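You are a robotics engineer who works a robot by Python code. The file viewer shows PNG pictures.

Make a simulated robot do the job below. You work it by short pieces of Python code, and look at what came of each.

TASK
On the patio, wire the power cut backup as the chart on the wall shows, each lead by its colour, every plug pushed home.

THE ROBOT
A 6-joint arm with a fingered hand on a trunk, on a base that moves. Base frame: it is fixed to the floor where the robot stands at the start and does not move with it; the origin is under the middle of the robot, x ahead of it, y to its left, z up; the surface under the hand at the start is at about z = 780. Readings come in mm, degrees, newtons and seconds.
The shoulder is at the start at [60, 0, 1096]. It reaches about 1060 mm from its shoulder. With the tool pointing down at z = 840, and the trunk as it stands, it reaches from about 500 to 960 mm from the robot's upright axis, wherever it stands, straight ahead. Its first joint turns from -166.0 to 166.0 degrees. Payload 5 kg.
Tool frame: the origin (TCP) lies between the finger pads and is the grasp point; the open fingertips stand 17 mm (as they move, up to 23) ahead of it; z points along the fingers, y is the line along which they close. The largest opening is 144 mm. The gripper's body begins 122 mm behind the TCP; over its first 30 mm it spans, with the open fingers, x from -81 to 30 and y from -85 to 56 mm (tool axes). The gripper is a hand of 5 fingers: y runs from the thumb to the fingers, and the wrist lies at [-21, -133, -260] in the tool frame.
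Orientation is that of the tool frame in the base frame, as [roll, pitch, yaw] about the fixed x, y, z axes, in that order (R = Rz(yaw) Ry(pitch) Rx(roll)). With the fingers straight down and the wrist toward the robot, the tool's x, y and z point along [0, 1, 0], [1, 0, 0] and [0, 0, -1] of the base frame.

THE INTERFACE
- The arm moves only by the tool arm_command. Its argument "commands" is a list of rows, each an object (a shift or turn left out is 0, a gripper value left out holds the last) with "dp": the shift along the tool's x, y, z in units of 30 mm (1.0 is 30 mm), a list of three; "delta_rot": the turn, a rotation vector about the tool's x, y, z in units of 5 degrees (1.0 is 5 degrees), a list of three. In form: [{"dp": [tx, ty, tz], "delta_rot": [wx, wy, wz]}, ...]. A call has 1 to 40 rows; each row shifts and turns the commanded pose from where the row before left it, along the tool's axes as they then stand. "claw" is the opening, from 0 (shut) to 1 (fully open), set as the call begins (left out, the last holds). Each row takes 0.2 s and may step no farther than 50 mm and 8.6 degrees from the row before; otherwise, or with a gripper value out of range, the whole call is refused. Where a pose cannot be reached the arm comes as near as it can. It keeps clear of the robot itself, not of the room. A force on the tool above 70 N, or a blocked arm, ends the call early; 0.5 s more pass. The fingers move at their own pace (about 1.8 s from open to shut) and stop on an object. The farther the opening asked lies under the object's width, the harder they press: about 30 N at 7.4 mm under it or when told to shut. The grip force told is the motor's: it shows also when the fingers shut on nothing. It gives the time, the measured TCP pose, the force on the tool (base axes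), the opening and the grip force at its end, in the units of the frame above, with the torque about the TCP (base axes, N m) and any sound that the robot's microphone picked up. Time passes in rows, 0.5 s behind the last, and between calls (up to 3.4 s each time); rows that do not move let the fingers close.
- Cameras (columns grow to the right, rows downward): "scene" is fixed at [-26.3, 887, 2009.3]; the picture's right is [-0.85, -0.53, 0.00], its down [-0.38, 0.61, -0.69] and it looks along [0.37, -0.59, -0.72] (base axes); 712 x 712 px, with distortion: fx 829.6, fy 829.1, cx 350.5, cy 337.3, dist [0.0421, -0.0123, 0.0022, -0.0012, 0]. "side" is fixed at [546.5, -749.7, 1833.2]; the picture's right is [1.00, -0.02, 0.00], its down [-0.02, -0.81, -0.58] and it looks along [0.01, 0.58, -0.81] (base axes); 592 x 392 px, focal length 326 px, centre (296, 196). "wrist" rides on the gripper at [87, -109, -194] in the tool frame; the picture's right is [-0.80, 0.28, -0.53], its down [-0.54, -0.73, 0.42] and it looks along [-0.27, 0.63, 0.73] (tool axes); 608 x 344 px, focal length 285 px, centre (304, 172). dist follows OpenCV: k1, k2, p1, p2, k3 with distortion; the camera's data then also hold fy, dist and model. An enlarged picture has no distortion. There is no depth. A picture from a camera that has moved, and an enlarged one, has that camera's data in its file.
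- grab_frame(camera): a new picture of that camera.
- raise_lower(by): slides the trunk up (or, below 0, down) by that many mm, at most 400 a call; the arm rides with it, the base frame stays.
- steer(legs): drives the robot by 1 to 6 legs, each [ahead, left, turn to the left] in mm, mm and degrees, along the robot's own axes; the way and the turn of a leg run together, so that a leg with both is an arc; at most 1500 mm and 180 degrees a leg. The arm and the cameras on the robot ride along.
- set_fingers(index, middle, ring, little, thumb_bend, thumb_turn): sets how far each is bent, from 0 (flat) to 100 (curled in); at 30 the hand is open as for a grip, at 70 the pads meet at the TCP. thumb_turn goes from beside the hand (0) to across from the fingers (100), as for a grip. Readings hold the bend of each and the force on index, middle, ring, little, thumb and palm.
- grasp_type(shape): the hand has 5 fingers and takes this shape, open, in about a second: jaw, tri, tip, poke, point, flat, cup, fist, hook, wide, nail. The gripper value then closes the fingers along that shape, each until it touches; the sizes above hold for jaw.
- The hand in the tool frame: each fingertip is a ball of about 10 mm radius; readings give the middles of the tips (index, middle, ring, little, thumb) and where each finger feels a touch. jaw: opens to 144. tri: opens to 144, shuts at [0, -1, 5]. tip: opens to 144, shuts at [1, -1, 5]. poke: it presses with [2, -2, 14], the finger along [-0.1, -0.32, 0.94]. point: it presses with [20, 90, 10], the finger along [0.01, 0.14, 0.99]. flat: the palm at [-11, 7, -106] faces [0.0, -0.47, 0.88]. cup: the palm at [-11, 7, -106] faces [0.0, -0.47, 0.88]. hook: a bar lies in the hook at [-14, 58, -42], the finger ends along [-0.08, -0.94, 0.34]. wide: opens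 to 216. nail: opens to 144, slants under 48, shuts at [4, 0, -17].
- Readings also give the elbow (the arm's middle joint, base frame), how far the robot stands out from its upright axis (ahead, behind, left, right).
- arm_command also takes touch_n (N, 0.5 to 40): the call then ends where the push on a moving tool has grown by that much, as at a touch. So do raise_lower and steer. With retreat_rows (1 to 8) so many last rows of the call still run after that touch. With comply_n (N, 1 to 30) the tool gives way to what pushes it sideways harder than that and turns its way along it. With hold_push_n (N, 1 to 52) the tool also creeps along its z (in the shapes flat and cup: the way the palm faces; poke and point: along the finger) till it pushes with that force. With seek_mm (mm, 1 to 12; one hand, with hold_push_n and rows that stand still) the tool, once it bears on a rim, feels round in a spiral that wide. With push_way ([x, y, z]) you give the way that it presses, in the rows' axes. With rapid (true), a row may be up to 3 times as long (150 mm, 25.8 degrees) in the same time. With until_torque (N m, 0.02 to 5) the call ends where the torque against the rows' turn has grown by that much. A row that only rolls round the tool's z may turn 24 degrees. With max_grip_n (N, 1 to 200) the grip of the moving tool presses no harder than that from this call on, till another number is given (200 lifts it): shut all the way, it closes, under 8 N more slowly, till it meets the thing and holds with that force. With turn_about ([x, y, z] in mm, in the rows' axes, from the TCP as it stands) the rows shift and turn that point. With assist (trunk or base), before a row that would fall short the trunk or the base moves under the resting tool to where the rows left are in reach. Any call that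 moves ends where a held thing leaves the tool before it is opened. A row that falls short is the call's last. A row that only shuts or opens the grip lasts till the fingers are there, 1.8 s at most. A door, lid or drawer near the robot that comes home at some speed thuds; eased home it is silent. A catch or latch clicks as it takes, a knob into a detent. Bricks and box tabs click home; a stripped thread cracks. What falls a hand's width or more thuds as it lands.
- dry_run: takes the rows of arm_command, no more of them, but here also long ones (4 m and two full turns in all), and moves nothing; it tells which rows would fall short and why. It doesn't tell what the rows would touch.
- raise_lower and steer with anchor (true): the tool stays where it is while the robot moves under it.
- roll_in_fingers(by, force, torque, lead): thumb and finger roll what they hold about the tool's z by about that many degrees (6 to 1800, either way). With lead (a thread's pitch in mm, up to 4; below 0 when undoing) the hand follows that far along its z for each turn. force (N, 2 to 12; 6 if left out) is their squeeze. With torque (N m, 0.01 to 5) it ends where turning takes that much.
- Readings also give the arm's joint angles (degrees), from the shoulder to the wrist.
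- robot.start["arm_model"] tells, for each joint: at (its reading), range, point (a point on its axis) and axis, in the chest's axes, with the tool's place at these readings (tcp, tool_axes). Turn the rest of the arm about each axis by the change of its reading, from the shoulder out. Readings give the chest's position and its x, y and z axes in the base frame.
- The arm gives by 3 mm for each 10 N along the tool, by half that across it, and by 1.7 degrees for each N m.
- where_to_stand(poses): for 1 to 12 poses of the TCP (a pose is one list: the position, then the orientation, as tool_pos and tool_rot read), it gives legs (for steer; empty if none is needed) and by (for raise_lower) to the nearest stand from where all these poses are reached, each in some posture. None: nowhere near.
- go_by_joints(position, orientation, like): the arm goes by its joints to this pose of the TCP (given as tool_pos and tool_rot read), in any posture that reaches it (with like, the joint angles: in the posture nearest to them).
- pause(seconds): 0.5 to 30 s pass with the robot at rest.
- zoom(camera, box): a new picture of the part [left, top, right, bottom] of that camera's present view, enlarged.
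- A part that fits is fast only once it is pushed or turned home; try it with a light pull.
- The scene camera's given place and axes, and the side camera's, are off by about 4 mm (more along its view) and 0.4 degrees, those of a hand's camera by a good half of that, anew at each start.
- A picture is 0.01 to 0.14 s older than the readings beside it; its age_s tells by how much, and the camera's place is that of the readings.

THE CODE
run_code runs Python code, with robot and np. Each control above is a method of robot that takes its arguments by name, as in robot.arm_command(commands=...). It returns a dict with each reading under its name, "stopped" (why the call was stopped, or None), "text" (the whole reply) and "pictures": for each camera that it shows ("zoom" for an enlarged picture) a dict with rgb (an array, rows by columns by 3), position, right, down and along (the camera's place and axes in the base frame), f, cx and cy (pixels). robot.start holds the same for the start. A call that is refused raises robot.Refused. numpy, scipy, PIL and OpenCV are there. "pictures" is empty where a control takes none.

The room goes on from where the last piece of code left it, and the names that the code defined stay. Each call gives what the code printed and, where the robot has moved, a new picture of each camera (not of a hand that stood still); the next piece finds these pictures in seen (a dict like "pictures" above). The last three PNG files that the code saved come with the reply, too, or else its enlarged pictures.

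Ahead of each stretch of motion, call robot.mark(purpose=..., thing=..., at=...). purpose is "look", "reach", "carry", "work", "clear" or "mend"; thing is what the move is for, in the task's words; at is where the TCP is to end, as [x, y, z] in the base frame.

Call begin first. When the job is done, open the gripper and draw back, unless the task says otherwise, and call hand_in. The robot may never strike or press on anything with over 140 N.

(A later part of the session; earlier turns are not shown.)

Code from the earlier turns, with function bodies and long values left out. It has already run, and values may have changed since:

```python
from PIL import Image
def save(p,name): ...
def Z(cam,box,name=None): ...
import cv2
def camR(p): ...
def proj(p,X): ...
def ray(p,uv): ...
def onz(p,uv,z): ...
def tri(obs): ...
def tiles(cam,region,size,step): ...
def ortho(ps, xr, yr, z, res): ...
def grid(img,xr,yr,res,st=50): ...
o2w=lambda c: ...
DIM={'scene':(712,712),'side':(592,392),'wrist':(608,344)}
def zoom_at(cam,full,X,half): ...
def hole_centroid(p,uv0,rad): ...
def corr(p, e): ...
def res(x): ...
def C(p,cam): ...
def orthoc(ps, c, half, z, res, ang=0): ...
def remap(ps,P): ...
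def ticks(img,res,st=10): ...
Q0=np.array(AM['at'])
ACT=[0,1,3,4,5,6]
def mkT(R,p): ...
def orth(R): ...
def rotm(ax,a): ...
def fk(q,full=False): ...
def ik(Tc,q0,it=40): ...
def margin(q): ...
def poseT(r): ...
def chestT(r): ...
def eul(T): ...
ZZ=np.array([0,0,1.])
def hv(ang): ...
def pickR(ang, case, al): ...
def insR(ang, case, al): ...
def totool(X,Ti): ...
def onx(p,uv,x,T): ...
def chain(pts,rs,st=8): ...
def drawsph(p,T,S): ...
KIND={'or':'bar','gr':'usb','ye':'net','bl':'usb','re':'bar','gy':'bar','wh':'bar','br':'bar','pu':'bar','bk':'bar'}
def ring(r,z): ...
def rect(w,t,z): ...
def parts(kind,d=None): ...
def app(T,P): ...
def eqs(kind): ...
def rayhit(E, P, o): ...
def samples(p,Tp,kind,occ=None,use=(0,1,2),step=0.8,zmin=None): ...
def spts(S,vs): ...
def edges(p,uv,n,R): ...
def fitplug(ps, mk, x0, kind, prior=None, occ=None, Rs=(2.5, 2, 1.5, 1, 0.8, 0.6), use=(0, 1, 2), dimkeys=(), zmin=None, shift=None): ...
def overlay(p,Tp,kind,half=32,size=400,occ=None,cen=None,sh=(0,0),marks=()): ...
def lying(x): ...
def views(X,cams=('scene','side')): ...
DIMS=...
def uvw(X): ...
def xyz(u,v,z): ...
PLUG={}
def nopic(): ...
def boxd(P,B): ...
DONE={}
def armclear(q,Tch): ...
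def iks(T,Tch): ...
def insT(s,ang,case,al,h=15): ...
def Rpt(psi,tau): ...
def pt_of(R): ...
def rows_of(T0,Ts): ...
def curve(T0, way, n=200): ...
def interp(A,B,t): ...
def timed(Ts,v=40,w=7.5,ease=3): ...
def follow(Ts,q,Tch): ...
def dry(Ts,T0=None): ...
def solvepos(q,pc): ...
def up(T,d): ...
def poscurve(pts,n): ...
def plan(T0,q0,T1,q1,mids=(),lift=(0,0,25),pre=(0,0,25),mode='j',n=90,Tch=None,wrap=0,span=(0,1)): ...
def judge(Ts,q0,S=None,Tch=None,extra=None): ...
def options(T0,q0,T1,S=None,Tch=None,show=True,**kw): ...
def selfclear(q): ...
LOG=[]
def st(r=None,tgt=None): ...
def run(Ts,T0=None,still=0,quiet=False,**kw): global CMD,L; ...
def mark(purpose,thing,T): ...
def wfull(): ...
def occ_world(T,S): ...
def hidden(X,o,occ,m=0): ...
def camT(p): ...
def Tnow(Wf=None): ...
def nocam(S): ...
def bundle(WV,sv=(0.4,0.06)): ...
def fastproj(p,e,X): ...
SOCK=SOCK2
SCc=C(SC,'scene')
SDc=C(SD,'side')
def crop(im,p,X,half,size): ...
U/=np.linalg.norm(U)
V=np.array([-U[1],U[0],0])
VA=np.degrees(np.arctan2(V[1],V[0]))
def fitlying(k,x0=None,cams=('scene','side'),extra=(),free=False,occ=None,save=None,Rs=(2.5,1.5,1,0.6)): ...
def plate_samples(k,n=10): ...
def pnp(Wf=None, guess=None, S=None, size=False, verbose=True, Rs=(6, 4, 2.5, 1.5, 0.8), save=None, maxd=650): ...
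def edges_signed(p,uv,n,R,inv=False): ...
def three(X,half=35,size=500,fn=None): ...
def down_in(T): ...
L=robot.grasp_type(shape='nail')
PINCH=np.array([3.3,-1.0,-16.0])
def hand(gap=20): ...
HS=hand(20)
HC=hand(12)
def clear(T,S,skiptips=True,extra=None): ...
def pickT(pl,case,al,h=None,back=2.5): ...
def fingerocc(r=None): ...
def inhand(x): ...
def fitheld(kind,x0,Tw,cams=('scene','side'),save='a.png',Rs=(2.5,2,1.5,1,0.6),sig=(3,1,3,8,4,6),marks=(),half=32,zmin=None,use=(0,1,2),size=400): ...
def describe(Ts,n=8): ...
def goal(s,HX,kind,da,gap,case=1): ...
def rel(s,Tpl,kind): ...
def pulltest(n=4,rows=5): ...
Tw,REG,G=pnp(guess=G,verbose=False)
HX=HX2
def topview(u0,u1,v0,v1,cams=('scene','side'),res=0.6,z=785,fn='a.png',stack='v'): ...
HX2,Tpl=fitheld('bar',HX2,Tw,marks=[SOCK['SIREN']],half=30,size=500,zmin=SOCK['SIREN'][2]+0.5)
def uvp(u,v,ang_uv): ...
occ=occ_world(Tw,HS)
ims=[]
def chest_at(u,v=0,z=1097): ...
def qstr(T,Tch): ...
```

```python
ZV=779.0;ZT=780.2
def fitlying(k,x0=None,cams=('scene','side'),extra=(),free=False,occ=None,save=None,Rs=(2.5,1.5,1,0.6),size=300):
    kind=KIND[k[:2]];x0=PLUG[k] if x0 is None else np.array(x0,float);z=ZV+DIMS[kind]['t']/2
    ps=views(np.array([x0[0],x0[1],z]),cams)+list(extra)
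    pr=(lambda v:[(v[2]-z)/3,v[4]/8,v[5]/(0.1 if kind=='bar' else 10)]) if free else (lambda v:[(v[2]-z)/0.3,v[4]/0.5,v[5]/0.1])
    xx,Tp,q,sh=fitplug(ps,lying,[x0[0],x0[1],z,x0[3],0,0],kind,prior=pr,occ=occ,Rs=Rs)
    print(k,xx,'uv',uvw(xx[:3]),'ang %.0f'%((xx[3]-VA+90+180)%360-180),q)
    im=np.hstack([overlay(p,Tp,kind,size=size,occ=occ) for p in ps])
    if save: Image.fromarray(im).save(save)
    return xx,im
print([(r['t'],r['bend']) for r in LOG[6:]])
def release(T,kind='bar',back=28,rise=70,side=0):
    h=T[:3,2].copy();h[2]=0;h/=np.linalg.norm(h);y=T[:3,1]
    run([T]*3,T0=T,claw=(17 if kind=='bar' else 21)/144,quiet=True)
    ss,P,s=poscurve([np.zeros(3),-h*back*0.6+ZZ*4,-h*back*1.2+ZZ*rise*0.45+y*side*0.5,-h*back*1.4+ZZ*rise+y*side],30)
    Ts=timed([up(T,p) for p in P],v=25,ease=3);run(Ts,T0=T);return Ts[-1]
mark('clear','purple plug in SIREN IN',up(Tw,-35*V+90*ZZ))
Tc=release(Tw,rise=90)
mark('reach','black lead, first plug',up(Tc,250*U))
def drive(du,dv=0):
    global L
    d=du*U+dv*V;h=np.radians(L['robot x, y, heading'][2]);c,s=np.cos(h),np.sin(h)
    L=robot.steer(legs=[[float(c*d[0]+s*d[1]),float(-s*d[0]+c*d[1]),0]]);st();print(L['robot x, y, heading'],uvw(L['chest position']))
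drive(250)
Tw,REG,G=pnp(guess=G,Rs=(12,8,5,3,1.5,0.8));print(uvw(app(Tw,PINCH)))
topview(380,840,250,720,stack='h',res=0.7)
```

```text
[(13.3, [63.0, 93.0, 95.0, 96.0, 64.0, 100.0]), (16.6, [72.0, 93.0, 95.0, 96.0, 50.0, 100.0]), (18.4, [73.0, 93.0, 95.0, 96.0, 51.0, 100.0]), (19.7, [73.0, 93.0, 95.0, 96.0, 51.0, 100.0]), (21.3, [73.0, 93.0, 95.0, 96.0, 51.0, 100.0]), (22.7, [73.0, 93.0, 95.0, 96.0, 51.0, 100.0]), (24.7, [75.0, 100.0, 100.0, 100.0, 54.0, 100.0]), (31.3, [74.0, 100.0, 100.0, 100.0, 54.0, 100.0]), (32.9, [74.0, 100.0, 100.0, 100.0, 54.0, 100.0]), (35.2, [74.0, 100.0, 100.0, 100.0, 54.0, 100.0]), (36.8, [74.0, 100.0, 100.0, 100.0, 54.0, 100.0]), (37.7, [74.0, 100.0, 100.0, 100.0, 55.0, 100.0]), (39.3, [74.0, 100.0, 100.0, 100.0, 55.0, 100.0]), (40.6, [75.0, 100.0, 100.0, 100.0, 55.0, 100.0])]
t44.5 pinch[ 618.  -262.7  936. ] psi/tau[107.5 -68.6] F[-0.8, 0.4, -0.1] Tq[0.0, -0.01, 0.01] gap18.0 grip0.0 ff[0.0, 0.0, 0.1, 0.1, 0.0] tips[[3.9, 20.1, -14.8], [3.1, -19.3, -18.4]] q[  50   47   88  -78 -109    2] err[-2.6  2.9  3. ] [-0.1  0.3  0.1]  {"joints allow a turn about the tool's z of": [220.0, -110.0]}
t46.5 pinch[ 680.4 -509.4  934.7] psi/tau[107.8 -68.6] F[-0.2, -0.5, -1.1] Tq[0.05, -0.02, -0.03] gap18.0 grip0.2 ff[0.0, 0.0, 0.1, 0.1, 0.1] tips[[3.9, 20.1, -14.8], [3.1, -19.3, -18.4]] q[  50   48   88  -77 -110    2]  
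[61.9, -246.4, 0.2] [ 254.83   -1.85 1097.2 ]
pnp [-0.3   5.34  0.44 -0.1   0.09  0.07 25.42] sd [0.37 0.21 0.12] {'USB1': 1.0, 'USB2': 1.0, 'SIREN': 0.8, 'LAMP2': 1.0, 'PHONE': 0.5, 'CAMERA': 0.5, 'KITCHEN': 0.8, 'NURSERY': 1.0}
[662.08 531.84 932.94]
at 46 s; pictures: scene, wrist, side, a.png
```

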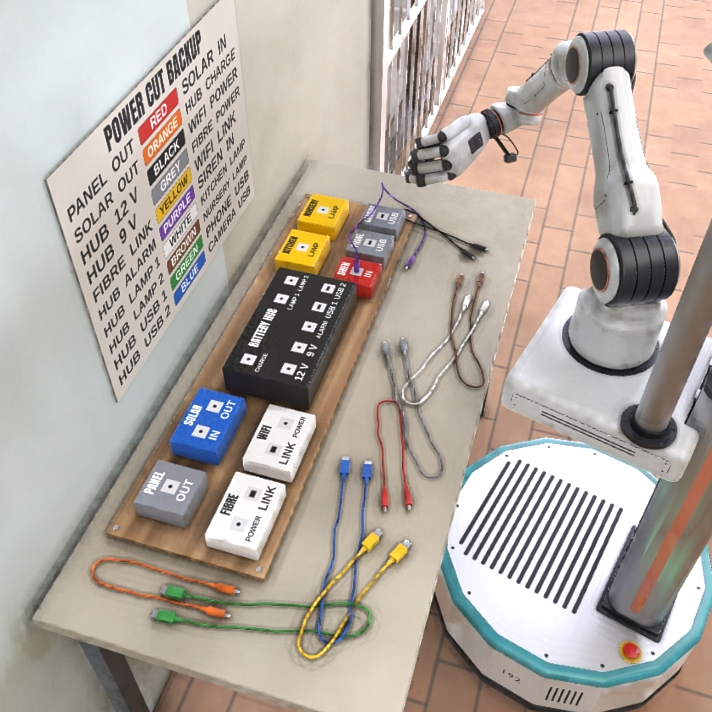

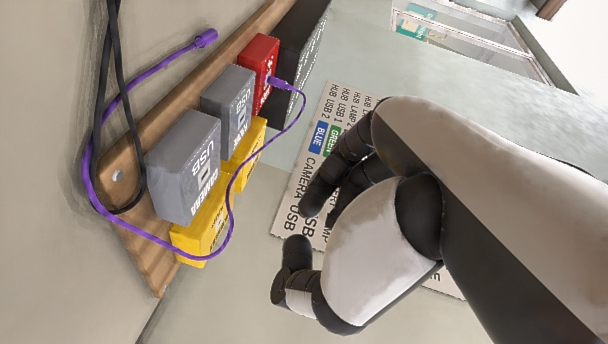

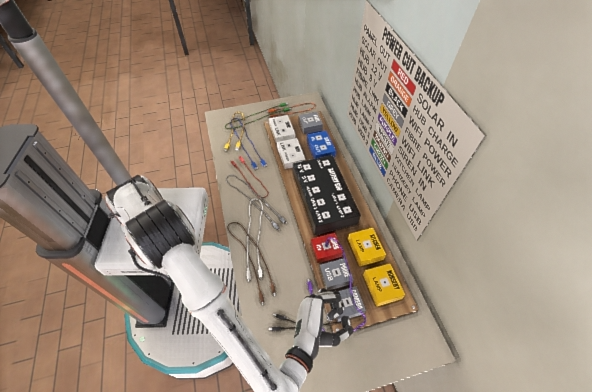

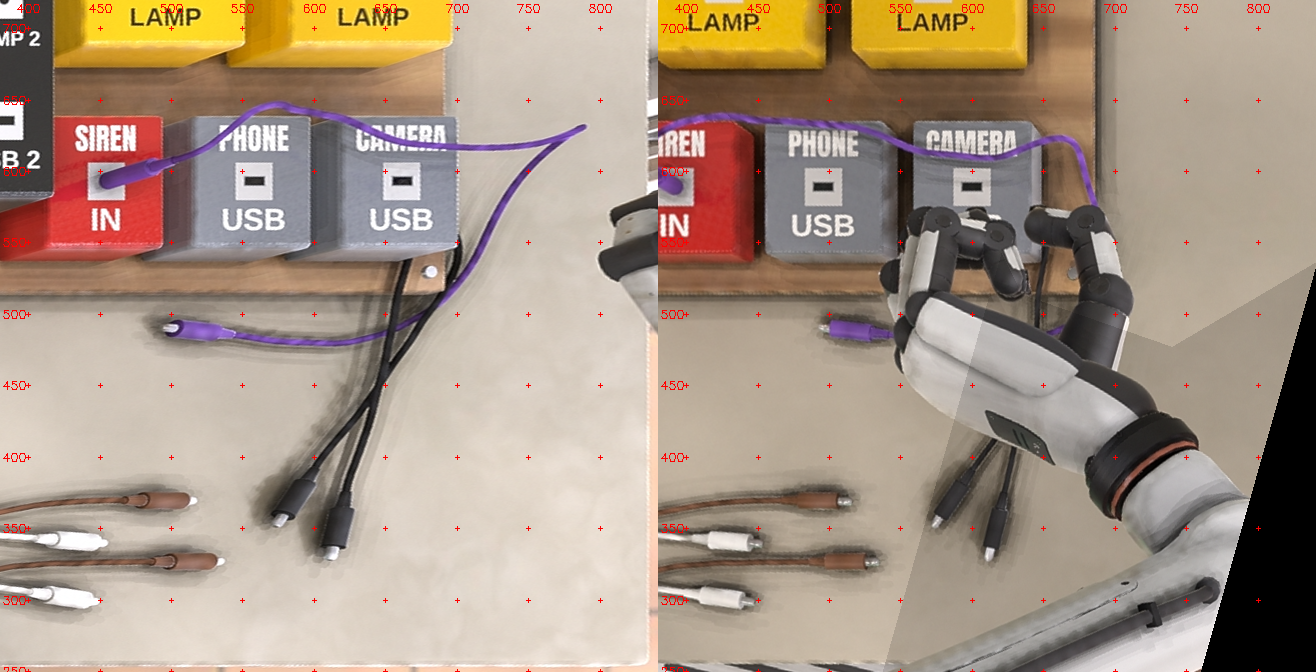

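```python
for k in('bk1','bk2','pu1'):
    xx,im=fitlying(k,cams=('scene','side'),occ=occ_world(Tw,HS),free=True);PLUG[k]=xx[:4]
def pickT(pl,case,al,h=None,back=3.5):
    R=pickR(pl[3],case,al);a=np.radians(al);h=5.6*np.sin(a)+9.5*np.cos(a) if h is None else h
    return mkT(R,np.array([pl[0],pl[1],ZT+h])-back*hv(pl[3])-R@PINCH)
Tp=pickT(PLUG['bk2'],1,28)
oo=options(Tw,L['joint angles'],up(Tp,22),mids=[xyz(650,470,1000)],lift=(0,0,0),pre=(0,0,60))
for o_ in oo: describe(o_[1])
for o_ in oo[:2]:
    q=np.zeros(7);q[ACT]=o_[2]['q'];print('carry from',q)
    o2=options(Tp,q,insT('12V',VA,1,23,h=42),S=HC,mids=[xyz(520,380,900),xyz(200,480,950)],pre=(0,0,25))
    for o3 in o2: describe(o3[1])
nopic()
```

```text
bk1 [ 505.65 -473.47  784.37 -200.18    1.1     0.  ] uv [585.42 370.33 784.37] ang -125 [(122, 0.7), (153, 0.91)]
bk2 [ 493.95 -508.    784.67 -178.86    0.41    0.  ] uv [615.89 350.32 784.67] ang -103 [(136, 0.84), (158, 0.87)]
pu1 [ 602.75 -376.02  784.6    98.33    0.38   -0.  ] uv [515.52 488.81 784.6 ] ang 174 [(108, 0.99), (127, 0.98)]
0 j {'ok': True, 'q': [37, 56, 76, -23, 112, -160], 'marg': 9, 'jump': 4, 'clear': (25.1, 'TABLE', (-62, 24, -57)), 'arm': 188, 'selfc': 22, 'rot': 192, 'jt': 734}
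1 j {'ok': True, 'q': [37, 56, 76, 230, -112, 92], 'marg': -70, 'jump': 6, 'clear': (25.1, 'TABLE', (-62, 24, -57)), 'arm': 85, 'selfc': 22, 'rot': 337, 'jt': 709}
2 c {'ok': True, 'q': [37, 56, 76, -130, -112, 92], 'marg': 34, 'jump': 2, 'clear': (25.1, 'TABLE', (-62, 24, -57)), 'arm': 188, 'selfc': 22, 'rot': 98, 'jt': 257}
662,531,932 ψ107 τ-68 e2 | 657,505,978 ψ81 τ-69 e-5 | 651,474,999 ψ61 τ-72 e-31 | 640,435,984 ψ71 τ-62 e-60 | 627,391,944 ψ112 τ23 e-49 | 618,358,893 ψ99 τ28 e-13 | 616,353,852 ψ91 τ27 e0 | 616,353,813 ψ91 τ27 e0
662,531,932 ψ107 τ-68 e2 | 657,505,978 ψ69 τ-70 e40 | 651,474,999 ψ-15 τ-21 e62 | 640,435,984 ψ-99 τ57 e52 | 627,391,944 ψ-169 τ63 e12 | 618,358,893 ψ115 τ34 e-8 | 616,353,852 ψ91 τ27 e0 | 616,353,813 ψ91 τ27 e0
662,531,932 ψ107 τ-68 e2 | 657,505,978 ψ105 τ-56 e1 | 651,474,999 ψ101 τ-36 e1 | 640,435,984 ψ97 τ-14 e0 | 627,391,944 ψ94 τ5 e0 | 618,358,893 ψ91 τ22 e0 | 616,353,852 ψ91 τ27 e0 | 616,353,813 ψ91 τ27 e0
carry from [  37.   56.    0.   76.  -23.  112. -160.]
0 j {'ok': True, 'q': [-24, 26, 138, -15, -68, -47], 'marg': -11, 'jump': 3, 'clear': (3.1, 'TABLE', (-62, 24, -57)), 'arm': 163, 'selfc': 28, 'rot': 150, 'jt': 598}
1 c {'ok': True, 'q': [-24, 26, 138, 127, 68, -265], 'marg': -93, 'jump': 4, 'clear': (3.1, 'TABLE', (-62, 24, -57)), 'arm': 163, 'selfc': 28, 'rot': 96, 'jt': 590}
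616,353,791 ψ91 τ27 e0 | 600,358,847 ψ95 τ26 e-7 | 515,381,901 ψ110 τ20 e-28 | 404,413,928 ψ110 τ-14 e-45 | 286,449,944 ψ97 τ-54 e-41 | 180,491,949 ψ98 τ-63 e-23 | 97,583,936 ψ102 τ-66 e-6 | 80,609,897 ψ104 τ-67 e0
616,353,791 ψ91 τ27 e0 | 600,358,847 ψ91 τ23 e0 | 515,381,901 ψ93 τ8 e0 | 404,413,928 ψ96 τ-9 e0 | 286,449,944 ψ99 τ-27 e0 | 180,491,949 ψ101 τ-46 e0 | 97,583,936 ψ103 τ-61 e0 | 80,609,897 ψ104 τ-67 e0
carry from [  37.   56.    0.   76.  230. -112.   92.]
0 j {'ok': True, 'q': [-24, 26, 138, -15, -68, -47], 'marg': -66, 'jump': 4, 'clear': (3.1, 'TABLE', (-62, 24, -57)), 'arm': 146, 'selfc': 28, 'rot': 359, 'jt': 749}
1 c {'ok': True, 'q': [-24, 26, 138, 345, -68, -47], 'marg': -181, 'jump': 4, 'clear': (3.1, 'TABLE', (-62, 24, -57)), 'arm': 163, 'selfc': 28, 'rot': 96, 'jt': 591}
616,353,791 ψ91 τ27 e0 | 600,358,847 ψ110 τ29 e-5 | 515,381,901 ψ-178 τ42 e0 | 404,413,928 ψ-86 τ32 e33 | 286,449,944 ψ-10 τ-5 e39 | 180,491,949 ψ51 τ-42 e30 | 97,583,936 ψ92 τ-61 e10 | 80,609,897 ψ104 τ-67 e0
616,353,791 ψ91 τ27 e0 | 600,358,847 ψ91 τ23 e0 | 515,381,901 ψ93 τ8 e0 | 404,413,928 ψ96 τ-9 e0 | 286,449,944 ψ99 τ-27 e0 | 180,491,949 ψ101 τ-46 e0 | 97,583,936 ψ103 τ-61 e0 | 80,609,897 ψ104 τ-67 e0
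at 46 s; pictures: n.png
```

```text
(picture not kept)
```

```python
def iks(T,Tch):
    Tc=np.linalg.inv(Tch)@T;w=app(Tc,[-21,-133,-260]);out=[]
    if np.linalg.norm(w-[60,0,0])>770: return []
    for sg in(1,-1):
        for q5,q7 in((0,0),(90,-90),(-90,90),(180,180),(90,90),(-90,-90),(0,180),(180,0)):
            q=Q0.copy();q[0]=-np.degrees(np.arctan2(w[1],w[0]-60));q[1]=45;q[3]=95;q[4]=q5;q[5]=80*sg;q[6]=q7;s,ok=ik(Tc,q,40)
            s=(s+180)%360-180
            if ok and s[5]*sg>0 and s[3]>0 and abs(s[0]-q[0])<30: out.append(s);break
    return out
def chestW(): return G@chestT(L)
for bu,bv in((250,0),(0,0),(0,-100)):
    Tch=chest_at(bu,bv);print('base',bu,bv)
    for k in('bk2','pu1','br1','wh1','gy1','bl1','ye1','re1','gr1','or2'):
        print(' ',k,qstr(pickT(PLUG[k],1,28),Tch))
    for s in('F_POW','W_LINK','12V','USB2','CAMERA','NURSERY'):
        print(' ',s,qstr(insT(s,VA,1,23,h=16),Tch))
nopic()
```

```text
base 250 0
  bk2 [38, 59, 75, -22, 110, -160] / [38, 59, 75, -131, -110, 91] self28 arm163
  pu1 [38, 39, 115, 61, 54, -116] / [38, 39, 115, -91, -54, 93] self65 arm163
  br1 [-3, 38, 118, -54, 77, -178]x / [-3, 38, 118, 169, -77, 45]x self94 arm99
  wh1 [-10, 35, 123, -46, 76, -173]x / [-10, 35, 123, 176, -76, 50]x self88 arm107
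  gy1 [-38, 43, 107, -49, 86, 179]x / [-38, 43, 107, -179, -86, 49]x self88 arm91
  bl1 [-58, 66, 60, -43, 123, 178]x / [-58, 66, 60, -138, -123, 84] self45 arm118
  ye1 [-61, 70, 51, -14, 119, -147] / [-61, 70, 51, -114, -118, 113] self-4 arm118
  re1 [-54, 27, 144, 157, 42, -147] / [-54, 27, 144, -1, -42, 55] self59 arm163
  gr1 none
  or2 none
  F_POW [-65, 45, 112, 179, 57, 83]x / [-65, 45, 111, 29, -57, -66] self148 arm127
  W_LINK [-49, 38, 130, 156, 70, 86] / [-49, 38, 130, 14, -70, -55] self116 arm127
  12V [-23, 30, 137, 127, 72, 92] / [-23, 30, 137, -14, -72, -48] self133 arm157
  USB2 [13, 33, 130, 85, 78, 99] / [13, 33, 130, -51, -78, -37] self126 arm157
  CAMERA [43, 53, 93, 46, 94, 111] / [43, 53, 93, -77, -94, -13] self109 arm127
  NURSERY [31, 60, 77, 55, 87, 124] / [31, 60, 77, -74, -87, -5] self118 arm107
base 0 0
  bk2 none
  pu1 [51, 65, 63, 29, 77, -99] / [51, 65, 63, -107, -77, 124] self27 arm163
  br1 [23, 48, 97, -68, 77, 163] / [23, 48, 97, 155, -77, 26] self116 arm99
  wh1 [19, 43, 106, -65, 76, 170]x / [19, 43, 106, 157, -76, 33] self108 arm107
  gy1 [-9, 39, 114, -66, 72, 175]x / [-9, 39, 114, 154, -72, 34] self107 arm91
  bl1 [-39, 47, 98, -42, 94, -178]x / [-39, 47, 98, -166, -94, 58]x self76 arm118
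  ye1 [-43, 48, 96, -15, 96, -156] / [-43, 48, 96, -137, -96, 82] self42 arm118
  re1 [1, 24, 153, 100, 51, -148]x / [1, 24, 153, -53, -51, 59]x self70 arm163
  gr1 [-63, 64, 63, -70, 92, 145] / [-63, 64, 63, 164, -92, 19]x self118 arm167
  or2 [-36, 67, 59, 21, 87, -108] / [-36, 67, 59, -108, -87, 123] self12 arm77
  F_POW [-35, 35, 137, 139, 77, 85] / [-35, 35, 137, 2, -76, -52] self97 arm127
  W_LINK [-7, 35, 140, 109, 81, 85] / [-7, 35, 140, -25, -81, -49] self123 arm127
  12V [16, 34, 129, 81, 79, 100] / [16, 34, 129, -54, -79, -35] self125 arm157
  USB2 [37, 47, 100, 52, 90, 113] / [37, 47, 100, -75, -90, -14] self114 arm157
  CAMERA none
  NURSERY none
base 0 -100
  bk2 none
  pu1 [44, 75, 42, 27, 79, -88] / [44, 75, 43, -107, -79, 137] self28 arm163
  br1 [17, 58, 77, -67, 89, 154] / [17, 57, 77, 165, -89, 26]x self117 arm99
  wh1 [14, 52, 88, -63, 88, 162] / [14, 52, 88, 168, -88, 33]x self109 arm107
  gy1 [-10, 49, 94, -65, 82, 163] / [-10, 49, 94, 162, -82, 30] self111 arm91
  bl1 [-36, 58, 76, -51, 108, 170]x / [-36, 58, 76, -162, -108, 59] self77 arm118
  ye1 [-39, 59, 74, -25, 111, -163] / [-39, 59, 74, -133, -111, 89] self32 arm118
  re1 [-4, 29, 138, 95, 46, -133] / [-4, 29, 138, -61, -46, 71] self84 arm163
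  gr1 [-57, 83, 26, -76, 104, 123] / [-57, 83, 26, 169, -104, 9]x self100 arm167
  or2 none
  F_POW [-31, 41, 121, 135, 65, 95] / [-31, 41, 121, -9, -65, -49] self139 arm127
  W_LINK [-9, 40, 124, 110, 71, 98] / [-9, 40, 124, -30, -71, -43] self133 arm127
  12V [10, 41, 113, 85, 73, 111] / [10, 41, 113, -54, -73, -28] self132 arm157
  USB2 [30, 54, 84, 57, 86, 123] / [30, 54, 84, -73, -86, -7] self120 arm157
  CAMERA none
  NURSERY none
at 46 s; pictures: n.png
```

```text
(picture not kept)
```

```python
def go(T1,purpose,thing,mids=(),mode='c',q1=None,v=40,w=7.5,ease=3,S=None,check=True,minclear=0,claw=None,tgt=None,**kw):
    global Tw
    Tch=chestW();q0=L['joint angles']
    if q1 is None: q1=(iks(T1,Tch) or [q0])[0]
    Ts,ok=plan(Tw,q0,T1,q1,mids=mids,mode=mode,Tch=Tch,**kw);j=judge(Ts,q0,S,Tch);Tt=timed(Ts,v=v,w=w,ease=ease);print(len(Tt),j)
    if not j['ok'] or j['marg']<1 or j['clear'][0]<minclear or j['arm']<20: print('NOT RUN');describe(Ts);return False
    if check:
        d=dry(Tt,Tw)
        if not d.startswith('every'): print('NOT RUN',d);return False
    mark(purpose,thing,T1 if tgt is None else tgt)
    run(Tt,T0=Tw,**({} if claw is None else {'claw':claw/144}));Tw=T1.copy()
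    return not L['stopped']
def reg(show=True,**kw):
    global Tw,REG,G
    Tw,REG,G=pnp(guess=G,verbose=show,**kw)
def wview(X,half=70): return REG(zoom_at('wrist',REG(wfull()),X,half))
def occnow():
    O=fingerocc();return occ_world(Tw,O[(O[:,0]<60)&((O[:,2]>-150)|(O[:,1]>-70))])
if go(up(Tp,22),'reach','black lead, first plug',mids=[xyz(640,430,950)],lift=(0,0,0),pre=(0,0,50),claw=15,tgt=Tp):
    Tc=Tw.copy();reg();print(Tw[:3,3]-Tc[:3,3])
    xx,im=fitlying('bk2',extra=[wview(PLUG['bk2'][:3])],occ=occnow(),free=True,save='a.png')
```

```text
17 {'ok': True, 'q': [38, 56, 76, -130, -112, 93], 'marg': 34, 'jump': 2, 'clear': (25.1, 'TABLE', (-62, 24, -57)), 'arm': 187, 'selfc': 23, 'rot': 98, 'jt': 270}
t50.3 pinch[ 498.5 -510.1  816.8] psi/tau[90.8 28.2] F[-1.4, 0.4, -1.0] Tq[0.01, -0.04, -0.02] gap14.5 grip0.0 ff[0.0, 0.0, 0.1, 0.0, 0.0] tips[[4.2, 18.2, -16.0], [3.3, -19.5, -18.3]] q[  38   56   76 -129 -112   93] err[ 1.  -2.1  3.6] [ 0.1  0.2 -0.4]  {"joints allow a turn about the tool's z of": [90.0, -100.0]}
pnp [-3.34 -0.35  1.58 -0.13  0.03 -0.22 25.38] sd [0.23 0.39 0.34] {'USB1': 1.0, 'USB2': 1.0, 'LAMP1': 1.0, 'LAMP2': 1.0, 'SIREN': 0.8}
[-1.06  0.76  3.4 ]
bk2 [ 494.06 -507.77  784.68 -178.35    1.54   -0.  ] uv [615.7  350.49 784.68] ang -103 [(84, 0.86), (128, 0.46), (76, 0.79)]
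at 50 s; pictures: scene, wrist, side, a.png
```

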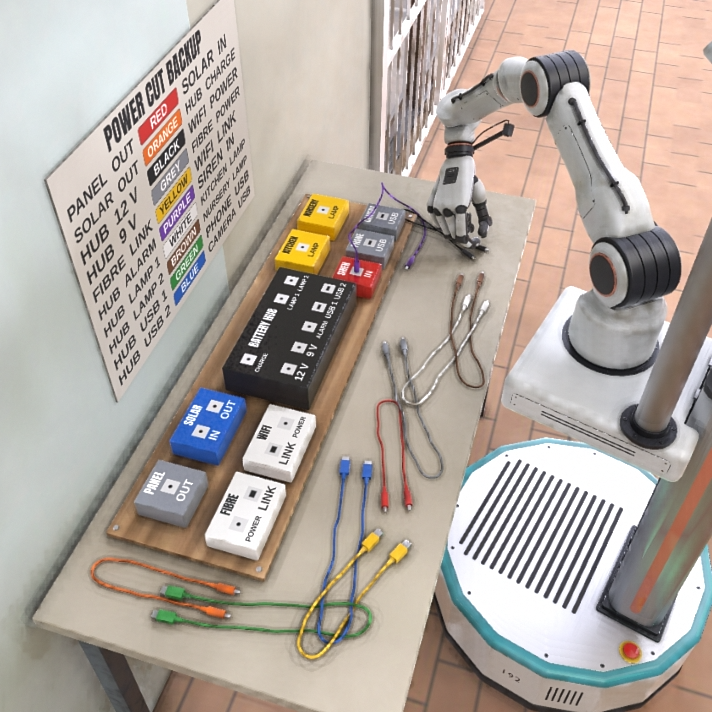

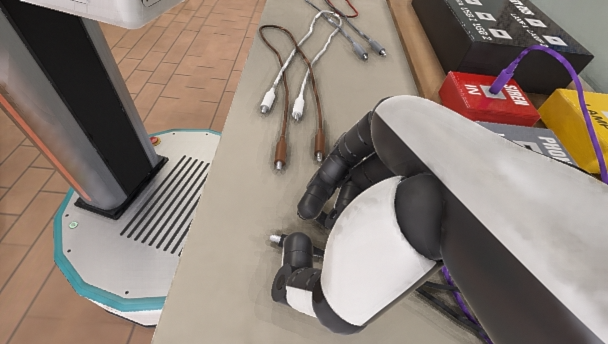

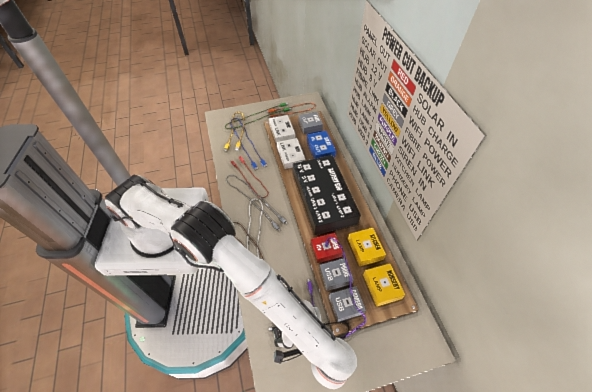

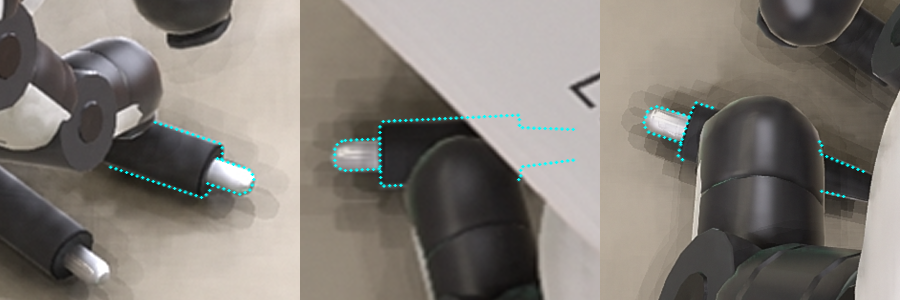

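```python
def nail_down():
    t=L.get('touch') or [None]*5;ft=L['fingertips']
    ok=[t[i] is not None and t[i][2]-ft[i][2]>7.5 and abs(t[i][1]-ft[i][1])<11 for i in(0,4)]
    other=[t[i] is not None for i in(1,2,3)]+[t[i] is not None and not o for i,o in zip((0,4),ok)]
    return any(ok),any(other)
def setdown(Tp,sweep=0,thing='',hs=6.5):
    global Tw
    y=Tp[:3,1];off=[ZZ*hs*1.8,ZZ*hs]
    if sweep: off+=[-y*sweep*0.45+ZZ*hs*0.65,-y*sweep*0.9+ZZ*hs*0.2]
    off+=[-y*sweep]
    Ts=[interp(Tw,up(Tp,off[0]),t) for t in np.linspace(0,1,5)]+[up(Tp,o_) for o_ in off[1:]]
    mark('reach',thing,Ts[-1]);Tt=timed(Ts,v=6,w=4,ease=2);run(Tt,T0=Tw,quiet=True);Tw=Tt[-1]
    if not nail_down()[0] or L['force'][2]<1.5: run([Tw]*4,T0=Tw,hold_push_n=3,push_way=down_in(Tw),quiet=True)
    Tn=G@Tnow();print('down: pinch z %.1f'%app(Tn,PINCH)[2],L['force'],L.get('touch'),nail_down());Tw=Tn
    return app(Tn,PINCH)[2]-app(Tp,PINCH)[2]
def pinch(n=15):
    global Tw
    run([Tw]*5,T0=Tw,claw=0,max_grip_n=n,hold_push_n=3,push_way=down_in(Tw));reg(False)
Tp=pickT(PLUG['bk2'],1,28)
dz=setdown(Tp,sweep=11,thing='black lead, first plug');print(dz)
if dz<1.5 and not nail_down()[1]:
    pinch();HX,Tpl=fitheld('bar',[5,-0.5,-9,28,0,0],Tw)
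else: reg(False);three(app(Tw,PINCH),half=45)
```

```text
down: pinch z 795.8 [0.2, -0.2, 3.7] [[-4.7, 41.4, -20.8], None, None, None, None] (False, True)
4.618371998929774
at 53 s; pictures: scene, wrist, side, a.png
```

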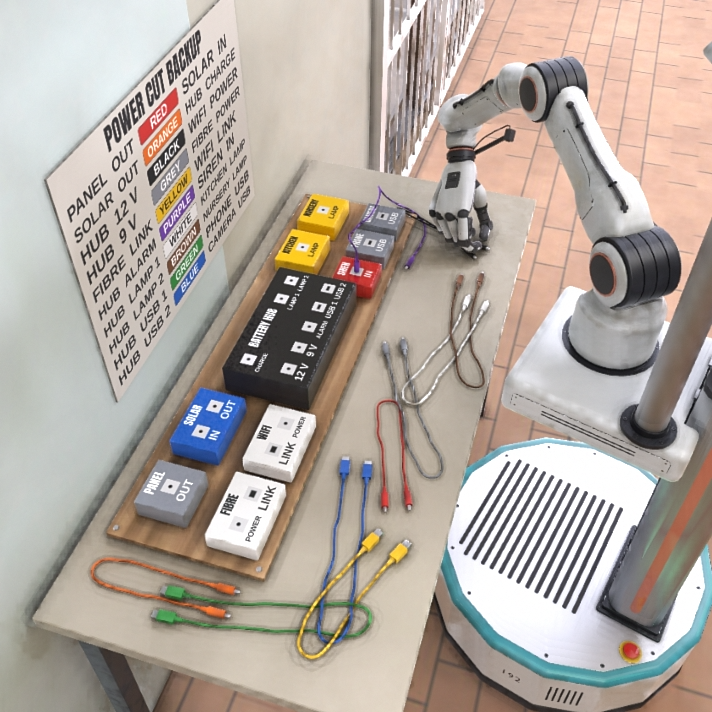

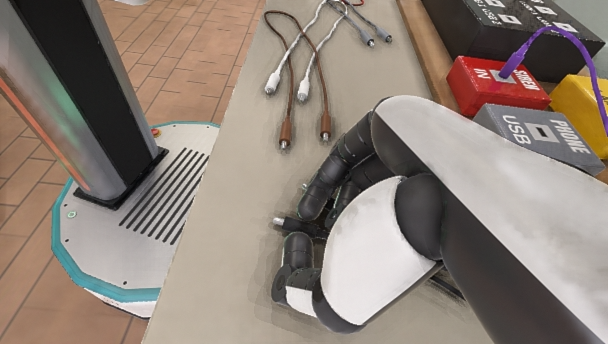

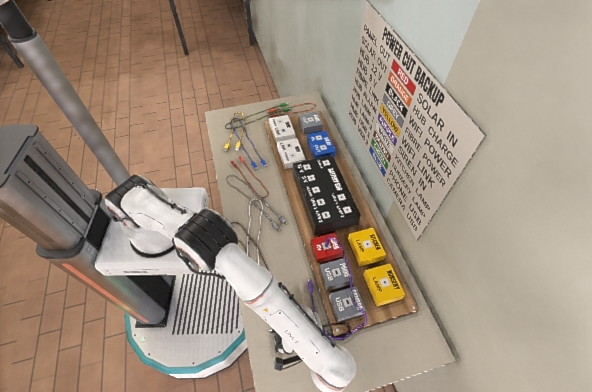

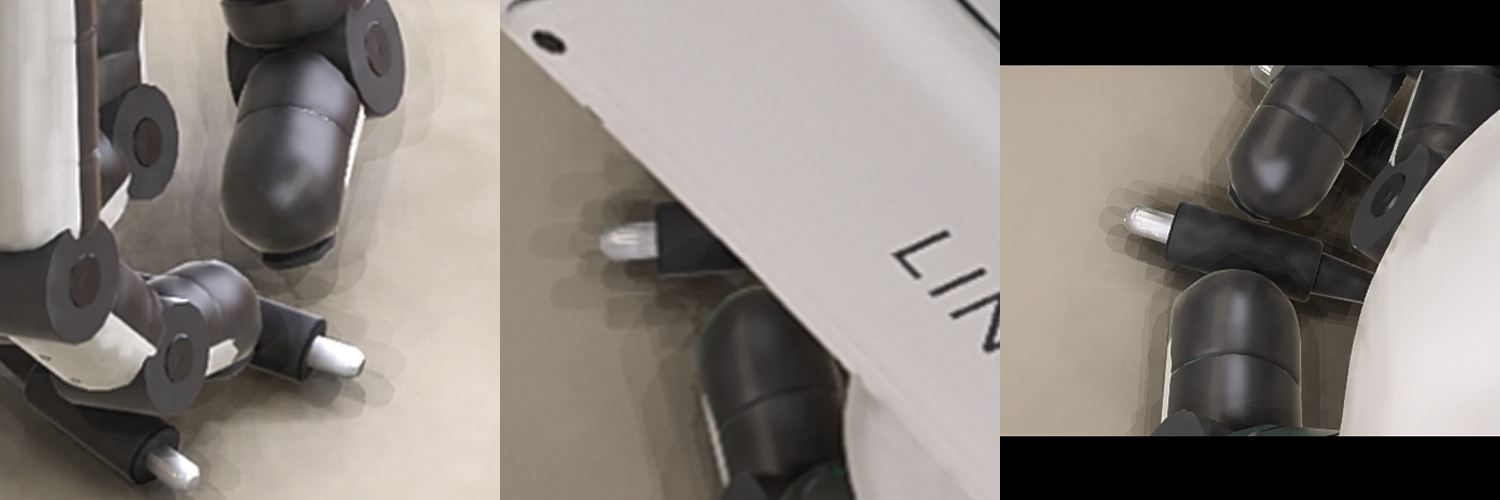

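```python
print(app(Tw,PINCH),L['finger forces'],L['force'],L['ft_torque'])
pa=views(app(Tw,PINCH),('scene',))[0]
Image.fromarray((255*(crop(np.asarray(pa['rgb']).astype(np.uint8),pa,app(Tw,[-10,20,-30]),70,700)/255.)**0.6).astype(np.uint8)).save('b.png')
xx,im=fitlying('bk1',cams=('scene',),occ=occnow(),save='a.png',Rs=(5,3,2,1,0.6));print(app(np.linalg.inv(Tw),xx[:3]))
```

```text
[ 496.85 -518.57  797.07] [6.4, 0.0, 0.0, 0.1, 0.0, 0.0] [0.2, -0.2, 3.7] [0.19, -0.03, 0.0]
bk1 [ 504.62 -478.25  784.87 -200.63    0.3     0.  ] uv [589.79 368.12 784.87] ang -125 [(84, 0.95)]
[-10.1   39.08  -9.01]
at 53 s; pictures: b.png, a.png
```

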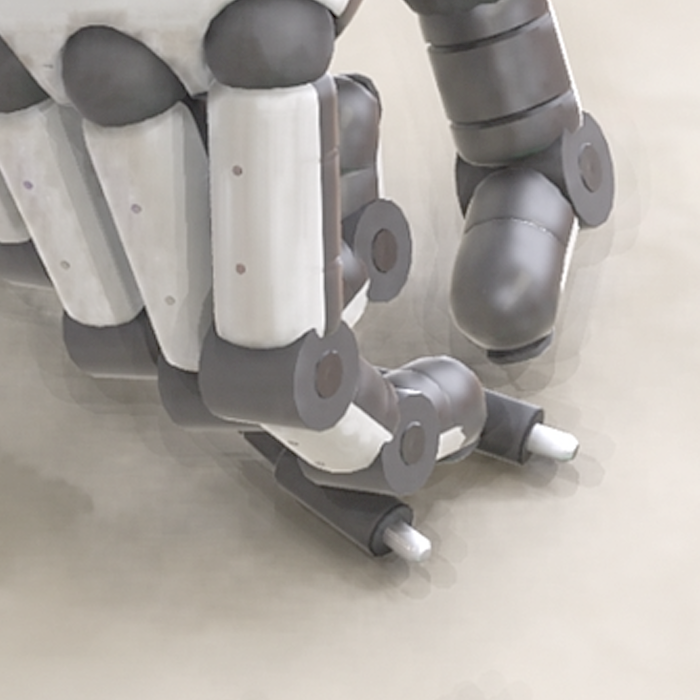

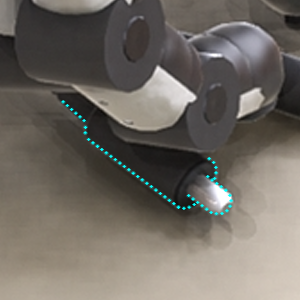

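```python
y=Tw[:3,1]
Ts=[up(Tw,-a*y+b*ZZ) for a,b in((2,0.8),(7,0.8),(12,0),(16,-2),(17.5,-4.5),(17.5,-5.5))]
mark('reach','black lead, first plug',Ts[-1])
run(Ts,T0=Tw);Tw=Ts[-1]
if not nail_down()[0] or L['force'][2]<1.5: run([Tw]*4,T0=Tw,hold_push_n=3,push_way=down_in(Tw))
Tw=G@Tnow();print(app(Tw,PINCH),nail_down())
if nail_down()==(True,False):
    pinch();HX,Tpl=fitheld('bar',[5,-0.5,-9,28,0,0],Tw)
else: reg(False);three(app(Tw,PINCH),half=45)
```

```text
t54.7 pinch[ 500.6 -538.8  792.6] psi/tau[91.6 27.8] F[0.4, -0.4, -1.0] Tq[-0.02, 0.02, 0.04] gap15.7 grip0.0 ff[0.1, 0.0, 0.0, 0.0, 0.4] tips[[4.2, 18.4, -15.6], [3.3, -19.5, -18.3]] q[  39   61   69 -130 -114   92] err[ 3.3 -2.9  1.1] [-0.5  0.3  0.3]  {"joints allow a turn about the tool's z of": [90.0, -100.0]}
t55.7 pinch[ 500.8 -538.8  792.2] psi/tau[91.4 27.7] F[0.0, 1.5, 4.3] Tq[0.0, -0.02, 0.01] gap15.3 grip0.0 ff[2.1, 0.0, 0.0, 0.1, 1.9] tips[[4.2, 18.4, -15.6], [3.6, -18.3, -18.4]] q[  39   61   70 -130 -113   92] err[ 3.6 -2.9  0.7] [-0.5  0.2  0.1]  {'mean force': [-0.1, -0.21, 2.52], 'touch': [[-1.9, 9.5, -8.0], None, None, None, [-2.9, -18.4, -7.3]], "joints allow a turn about the tool's z of": [90.0, -100.0]}
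[ 498.4  -535.82  790.87] (True, False)
t57.2 pinch[ 500.3 -538.9  792.3] psi/tau[91.4 27.7] F[0.3, -0.5, 2.7] Tq[0.0, -0.01, -0.01] gap4.8 grip15.2 ff[11.5, 0.0, 0.0, 0.0, 13.8] tips[[4.4, 10.8, -16.0], [4.1, -15.0, -17.8]] q[  39   61   70 -130 -113   92] err[ 1.9 -3.2  1.4] [-0.1 -0.   0.1]  {'mean force': [0.53, -0.42, 2.9], 'touch': [[2.4, 3.4, -13.2], None, None, None, [2.5, -8.2, -10.7]], "joints allow a turn about the tool's z of": [90.0, -100.0]}
held [ 4.45 -0.9  -8.43 27.91 -3.31 -0.  ] [(97, 0.41), (71, 0.54), (105, 0.43)] [[-0.0, 0.0], [0.0, 0.0], [0.1, -0.0]]
at 57 s; pictures: scene, wrist, side, a.png
```

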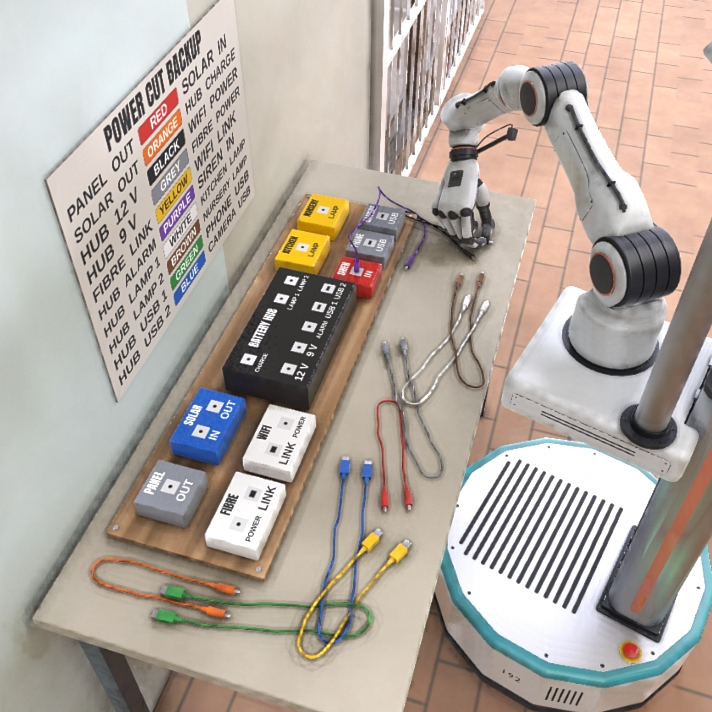

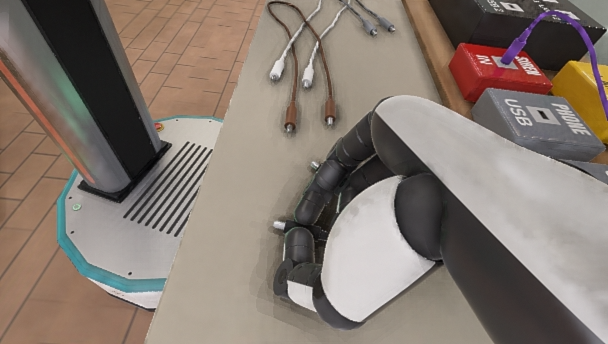

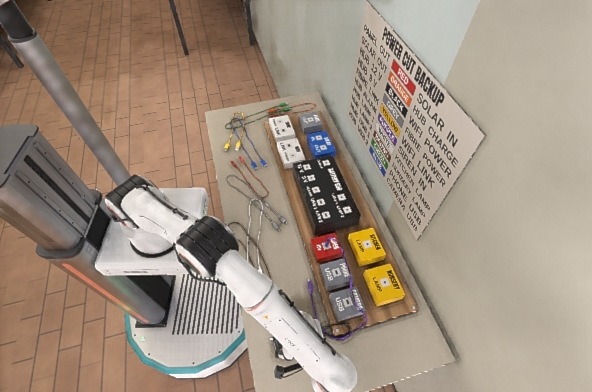

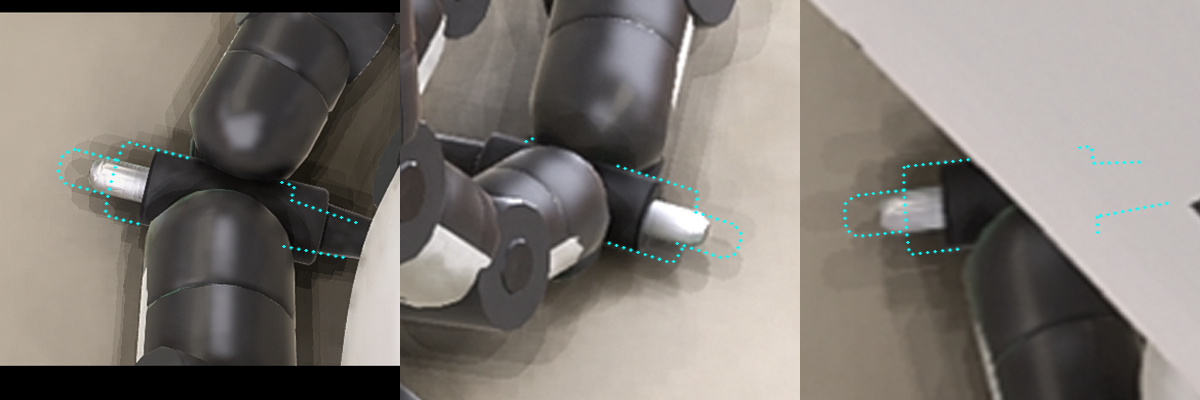

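```python
def score(ps,Tp,kind,occ,zmin=None,R=0.6):
    tot=0
    for p in ps:
        S,sc=samples(p,Tp,kind,occ,zmin=zmin,step=0.8)
        if len(S)<3: continue
        uv=proj(p,app(Tp,spts(S,parts(kind))));d,w=edges(p,uv,S[:,4:6],max(R*sc,2));tot+=(w*np.exp(-(d/sc/0.5)**2)-0.25).sum()
    return tot
def fitheld(kind,x0,Tw,cams=('scene','side'),save='a.png',Rs=(2,1.5,1,0.6),sig=(3,1,3,8,4,6),marks=(),half=32,zmin=None,use=(0,1,2),size=400,scan=(0,),ysig=None):
    x0=np.array(x0,float);X=app(Tw,x0[:3]);occ=occnow()
    ps=[wview(app(Tw@inhand(x0),[0,0,3]),62)]+views(X,cams)
    sg=np.array(sig,float)
    if kind=='bar': sg[5]=0.05
    best=None
    for a in scan:
        xs=x0.copy();xs[:3]+=inhand(x0)[:3,2]*a
        if len(scan)>1:
            xx,Tp,q,sh=fitplug(ps[:1],lambda v:Tw@inhand(v),xs,kind,prior=lambda v:(v-xs)/(sg*[1,0.3,1,1,1,1]),occ=occ,Rs=(2.5,1.5,0.8),zmin=zmin,use=use);sc=score(ps[:1],Tp,kind,occ,zmin)
        else: xx,sc=xs,0
        if best is None or sc>best[0]: best=(sc,xx)
    xs=best[1];xp=xs.copy();xp[1]=x0[1]
    xx,Tp,q,sh=fitplug(ps,lambda v:Tw@inhand(v),xs,kind,prior=lambda v:(v-xp)/sg,occ=occ,Rs=Rs,shift=[0.05]+[0.25]*len(cams),zmin=zmin,use=use)
    grip=(inhand(xx)[:3,3]-PINCH)@inhand(xx)[:3,2]
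    print('held',xx,'back %.1f'%grip,q,sh.round(1).tolist())
    if save: Image.fromarray(np.hstack([overlay(p,Tp,kind,size=size,occ=occ,sh=s,marks=marks,half=half) for p,s in zip(ps,sh)])).save(save)
    return xx,Tp
def backof(HX): return (inhand(HX)[:3,3]-PINCH)@inhand(HX)[:3,2]
HX,Tpl=fitheld('bar',[5,-1,-9,28,-2,0],Tw,scan=(-7,-3.5,0,3.5),cams=('scene',),save=None)
a=Tpl[:3,2].copy();a[2]=0;sh=5-backof(HX);print(sh)
mark('mend','black lead, first plug',up(Tw,-a*sh))
T1=up(Tw,-a*sh)
run([up(Tw,1.0)]*2+[up(interp(Tw,T1,t),1.0) for t in(0.5,1)]+[T1],T0=Tw,claw=12/144);Tw=T1
pinch();HX,Tpl=fitheld('bar',[5,-1,-9,28,-2,0],Tw,scan=(-3.5,0,3.5),cams=('scene',))
```

```text
held [ -0.4   -0.14 -11.25  27.7   -5.03  -0.  ] back -1.1 [(88, 0.72), (62, 0.92)] [[-0.0, -0.0], [-0.2, -0.0]]
6.138123959166913
t58.7 pinch[ 505.1 -538.1  790.3] psi/tau[91.3 27.7] F[-0.4, -0.5, 1.8] Tq[0.01, -0.02, -0.04] gap12.4 grip0.2 ff[0.6, 0.1, 0.0, 0.1, 1.5] tips[[4.0, 15.6, -16.1], [4.2, -17.2, -17.9]] q[  39   62   68 -130 -114   93] err[ 1.8 -1.8 -0.9] [0.1 0.1 0.2]  {'touch': [[-1.3, 9.1, -6.9], None, None, None, [-2.9, -17.7, -7.6]], "joints allow a turn about the tool's z of": [90.0, -100.0]}
t60.8 pinch[ 504.9 -538.   790.3] psi/tau[91.4 27.7] F[0.5, -1.5, 4.9] Tq[-0.04, -0.04, -0.01] gap4.7 grip14.8 ff[12.4, 0.0, 0.0, 0.1, 15.7] tips[[4.8, 12.6, -15.7], [3.7, -13.9, -18.5]] q[  39   62   68 -130 -114   92] err[ 1.6 -1.8 -0.9] [0.1 0.1 0.2]  {'mean force': [0.64, -0.57, 2.79], 'touch': [[4.4, 4.9, -13.2], None, None, None, [3.7, -8.8, -10.1]], "joints allow a turn about the tool's z of": [90.0, -100.0]}
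held [ 5.7  -0.39 -9.05 27.17 -4.86 -0.  ] back 5.2 [(99, 0.86), (77, 0.87)] [[0.0, -0.0], [0.0, 0.0]]
at 61 s; pictures: scene, wrist, side, a.png
```

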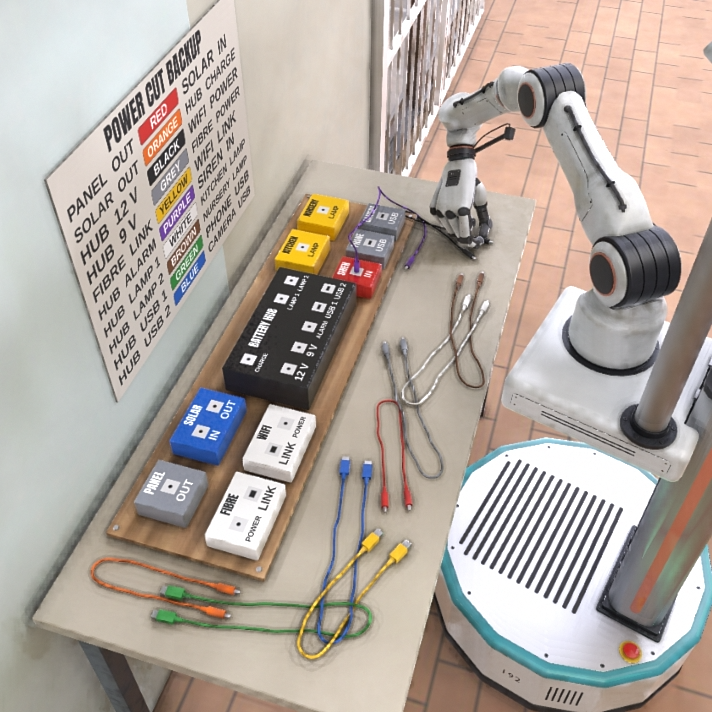

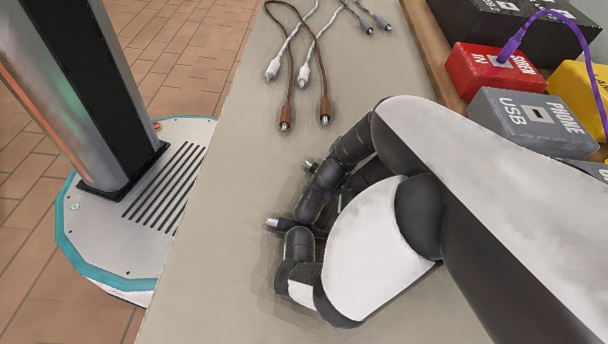

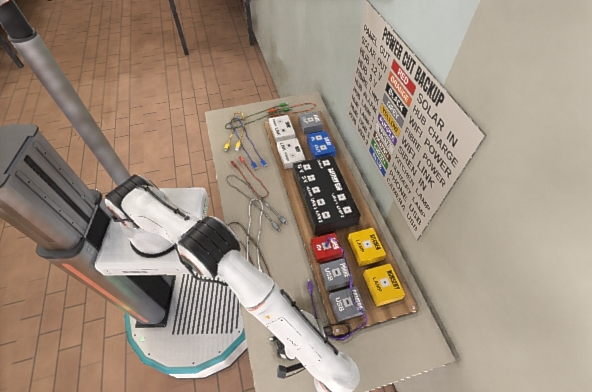

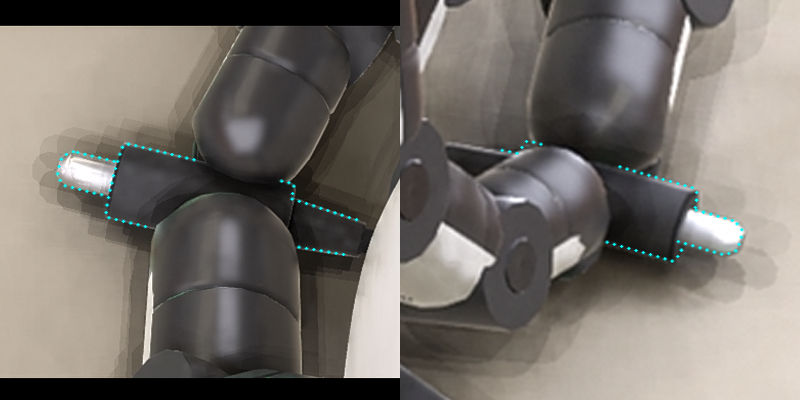

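```python
HXp=HX.copy();HXp[3]=24;HXp[2]=-7.5
Tg=goal('12V',HXp,'bar',0,14);print(clear(goal('12V',HXp,'bar',0,-9),HC))
for span in((0,1),(0.3,1),(0.5,1)):
    Ts,ok=plan(Tw,L['joint angles'],Tg,L['joint angles'],mids=[xyz(560,400,900),xyz(300,470,1000),xyz(20,510,1020)],mode='c',Tch=chestW(),span=span,lift=(0,0,25),pre=(0,0,30))
    print(span,judge(Ts,L['joint angles'],HC,chestW()));describe(Ts)
nopic()
```

```text
(9.4, 'HUB', (1, -50, -33))
(0, 1) {'ok': True, 'q': [-22, 27, 139, -16, -73, -42], 'marg': 0, 'jump': 6, 'clear': (-1.2, 'TABLE', (3, 14, -15)), 'arm': 163, 'selfc': 26, 'rot': 94, 'jt': 679}
645,352,790 ψ91 τ27 e0 | 613,373,861 ψ91 τ22 e0 | 504,415,931 ψ92 τ7 e0 | 363,453,987 ψ94 τ-10 e0 | 217,486,1007 ψ97 τ-27 e2 | 44,507,1018 ψ100 τ-45 e3 | 49,555,986 ψ103 τ-60 e4 | 81,603,897 ψ104 τ-66 e4
(0.3, 1) {'ok': True, 'q': [-22, 27, 139, -16, -73, -42], 'marg': 3, 'jump': 8, 'clear': (-1.2, 'TABLE', (3, 14, -15)), 'arm': 163, 'selfc': 6, 'rot': 94, 'jt': 700}
645,352,790 ψ91 τ27 e0 | 613,373,861 ψ91 τ27 e0 | 504,415,931 ψ91 τ27 e0 | 363,453,987 ψ92 τ15 e0 | 217,486,1007 ψ94 τ-6 e0 | 44,507,1018 ψ98 τ-33 e2 | 49,555,986 ψ102 τ-56 e4 | 81,603,897 ψ104 τ-66 e4
(0.5, 1) {'ok': True, 'q': [-22, 27, 139, -16, -73, -42], 'marg': 5, 'jump': 12, 'clear': (-1.2, 'TABLE', (3, 14, -15)), 'arm': 163, 'selfc': -6, 'rot': 94, 'jt': 716}
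645,352,790 ψ91 τ27 e0 | 613,373,861 ψ91 τ27 e0 | 504,415,931 ψ91 τ27 e0 | 363,453,987 ψ91 τ27 e0 | 217,486,1007 ψ92 τ18 e0 | 44,507,1018 ψ95 τ-16 e1 | 49,555,986 ψ101 τ-51 e4 | 81,603,897 ψ104 τ-66 e4
at 61 s; pictures: n.png
```

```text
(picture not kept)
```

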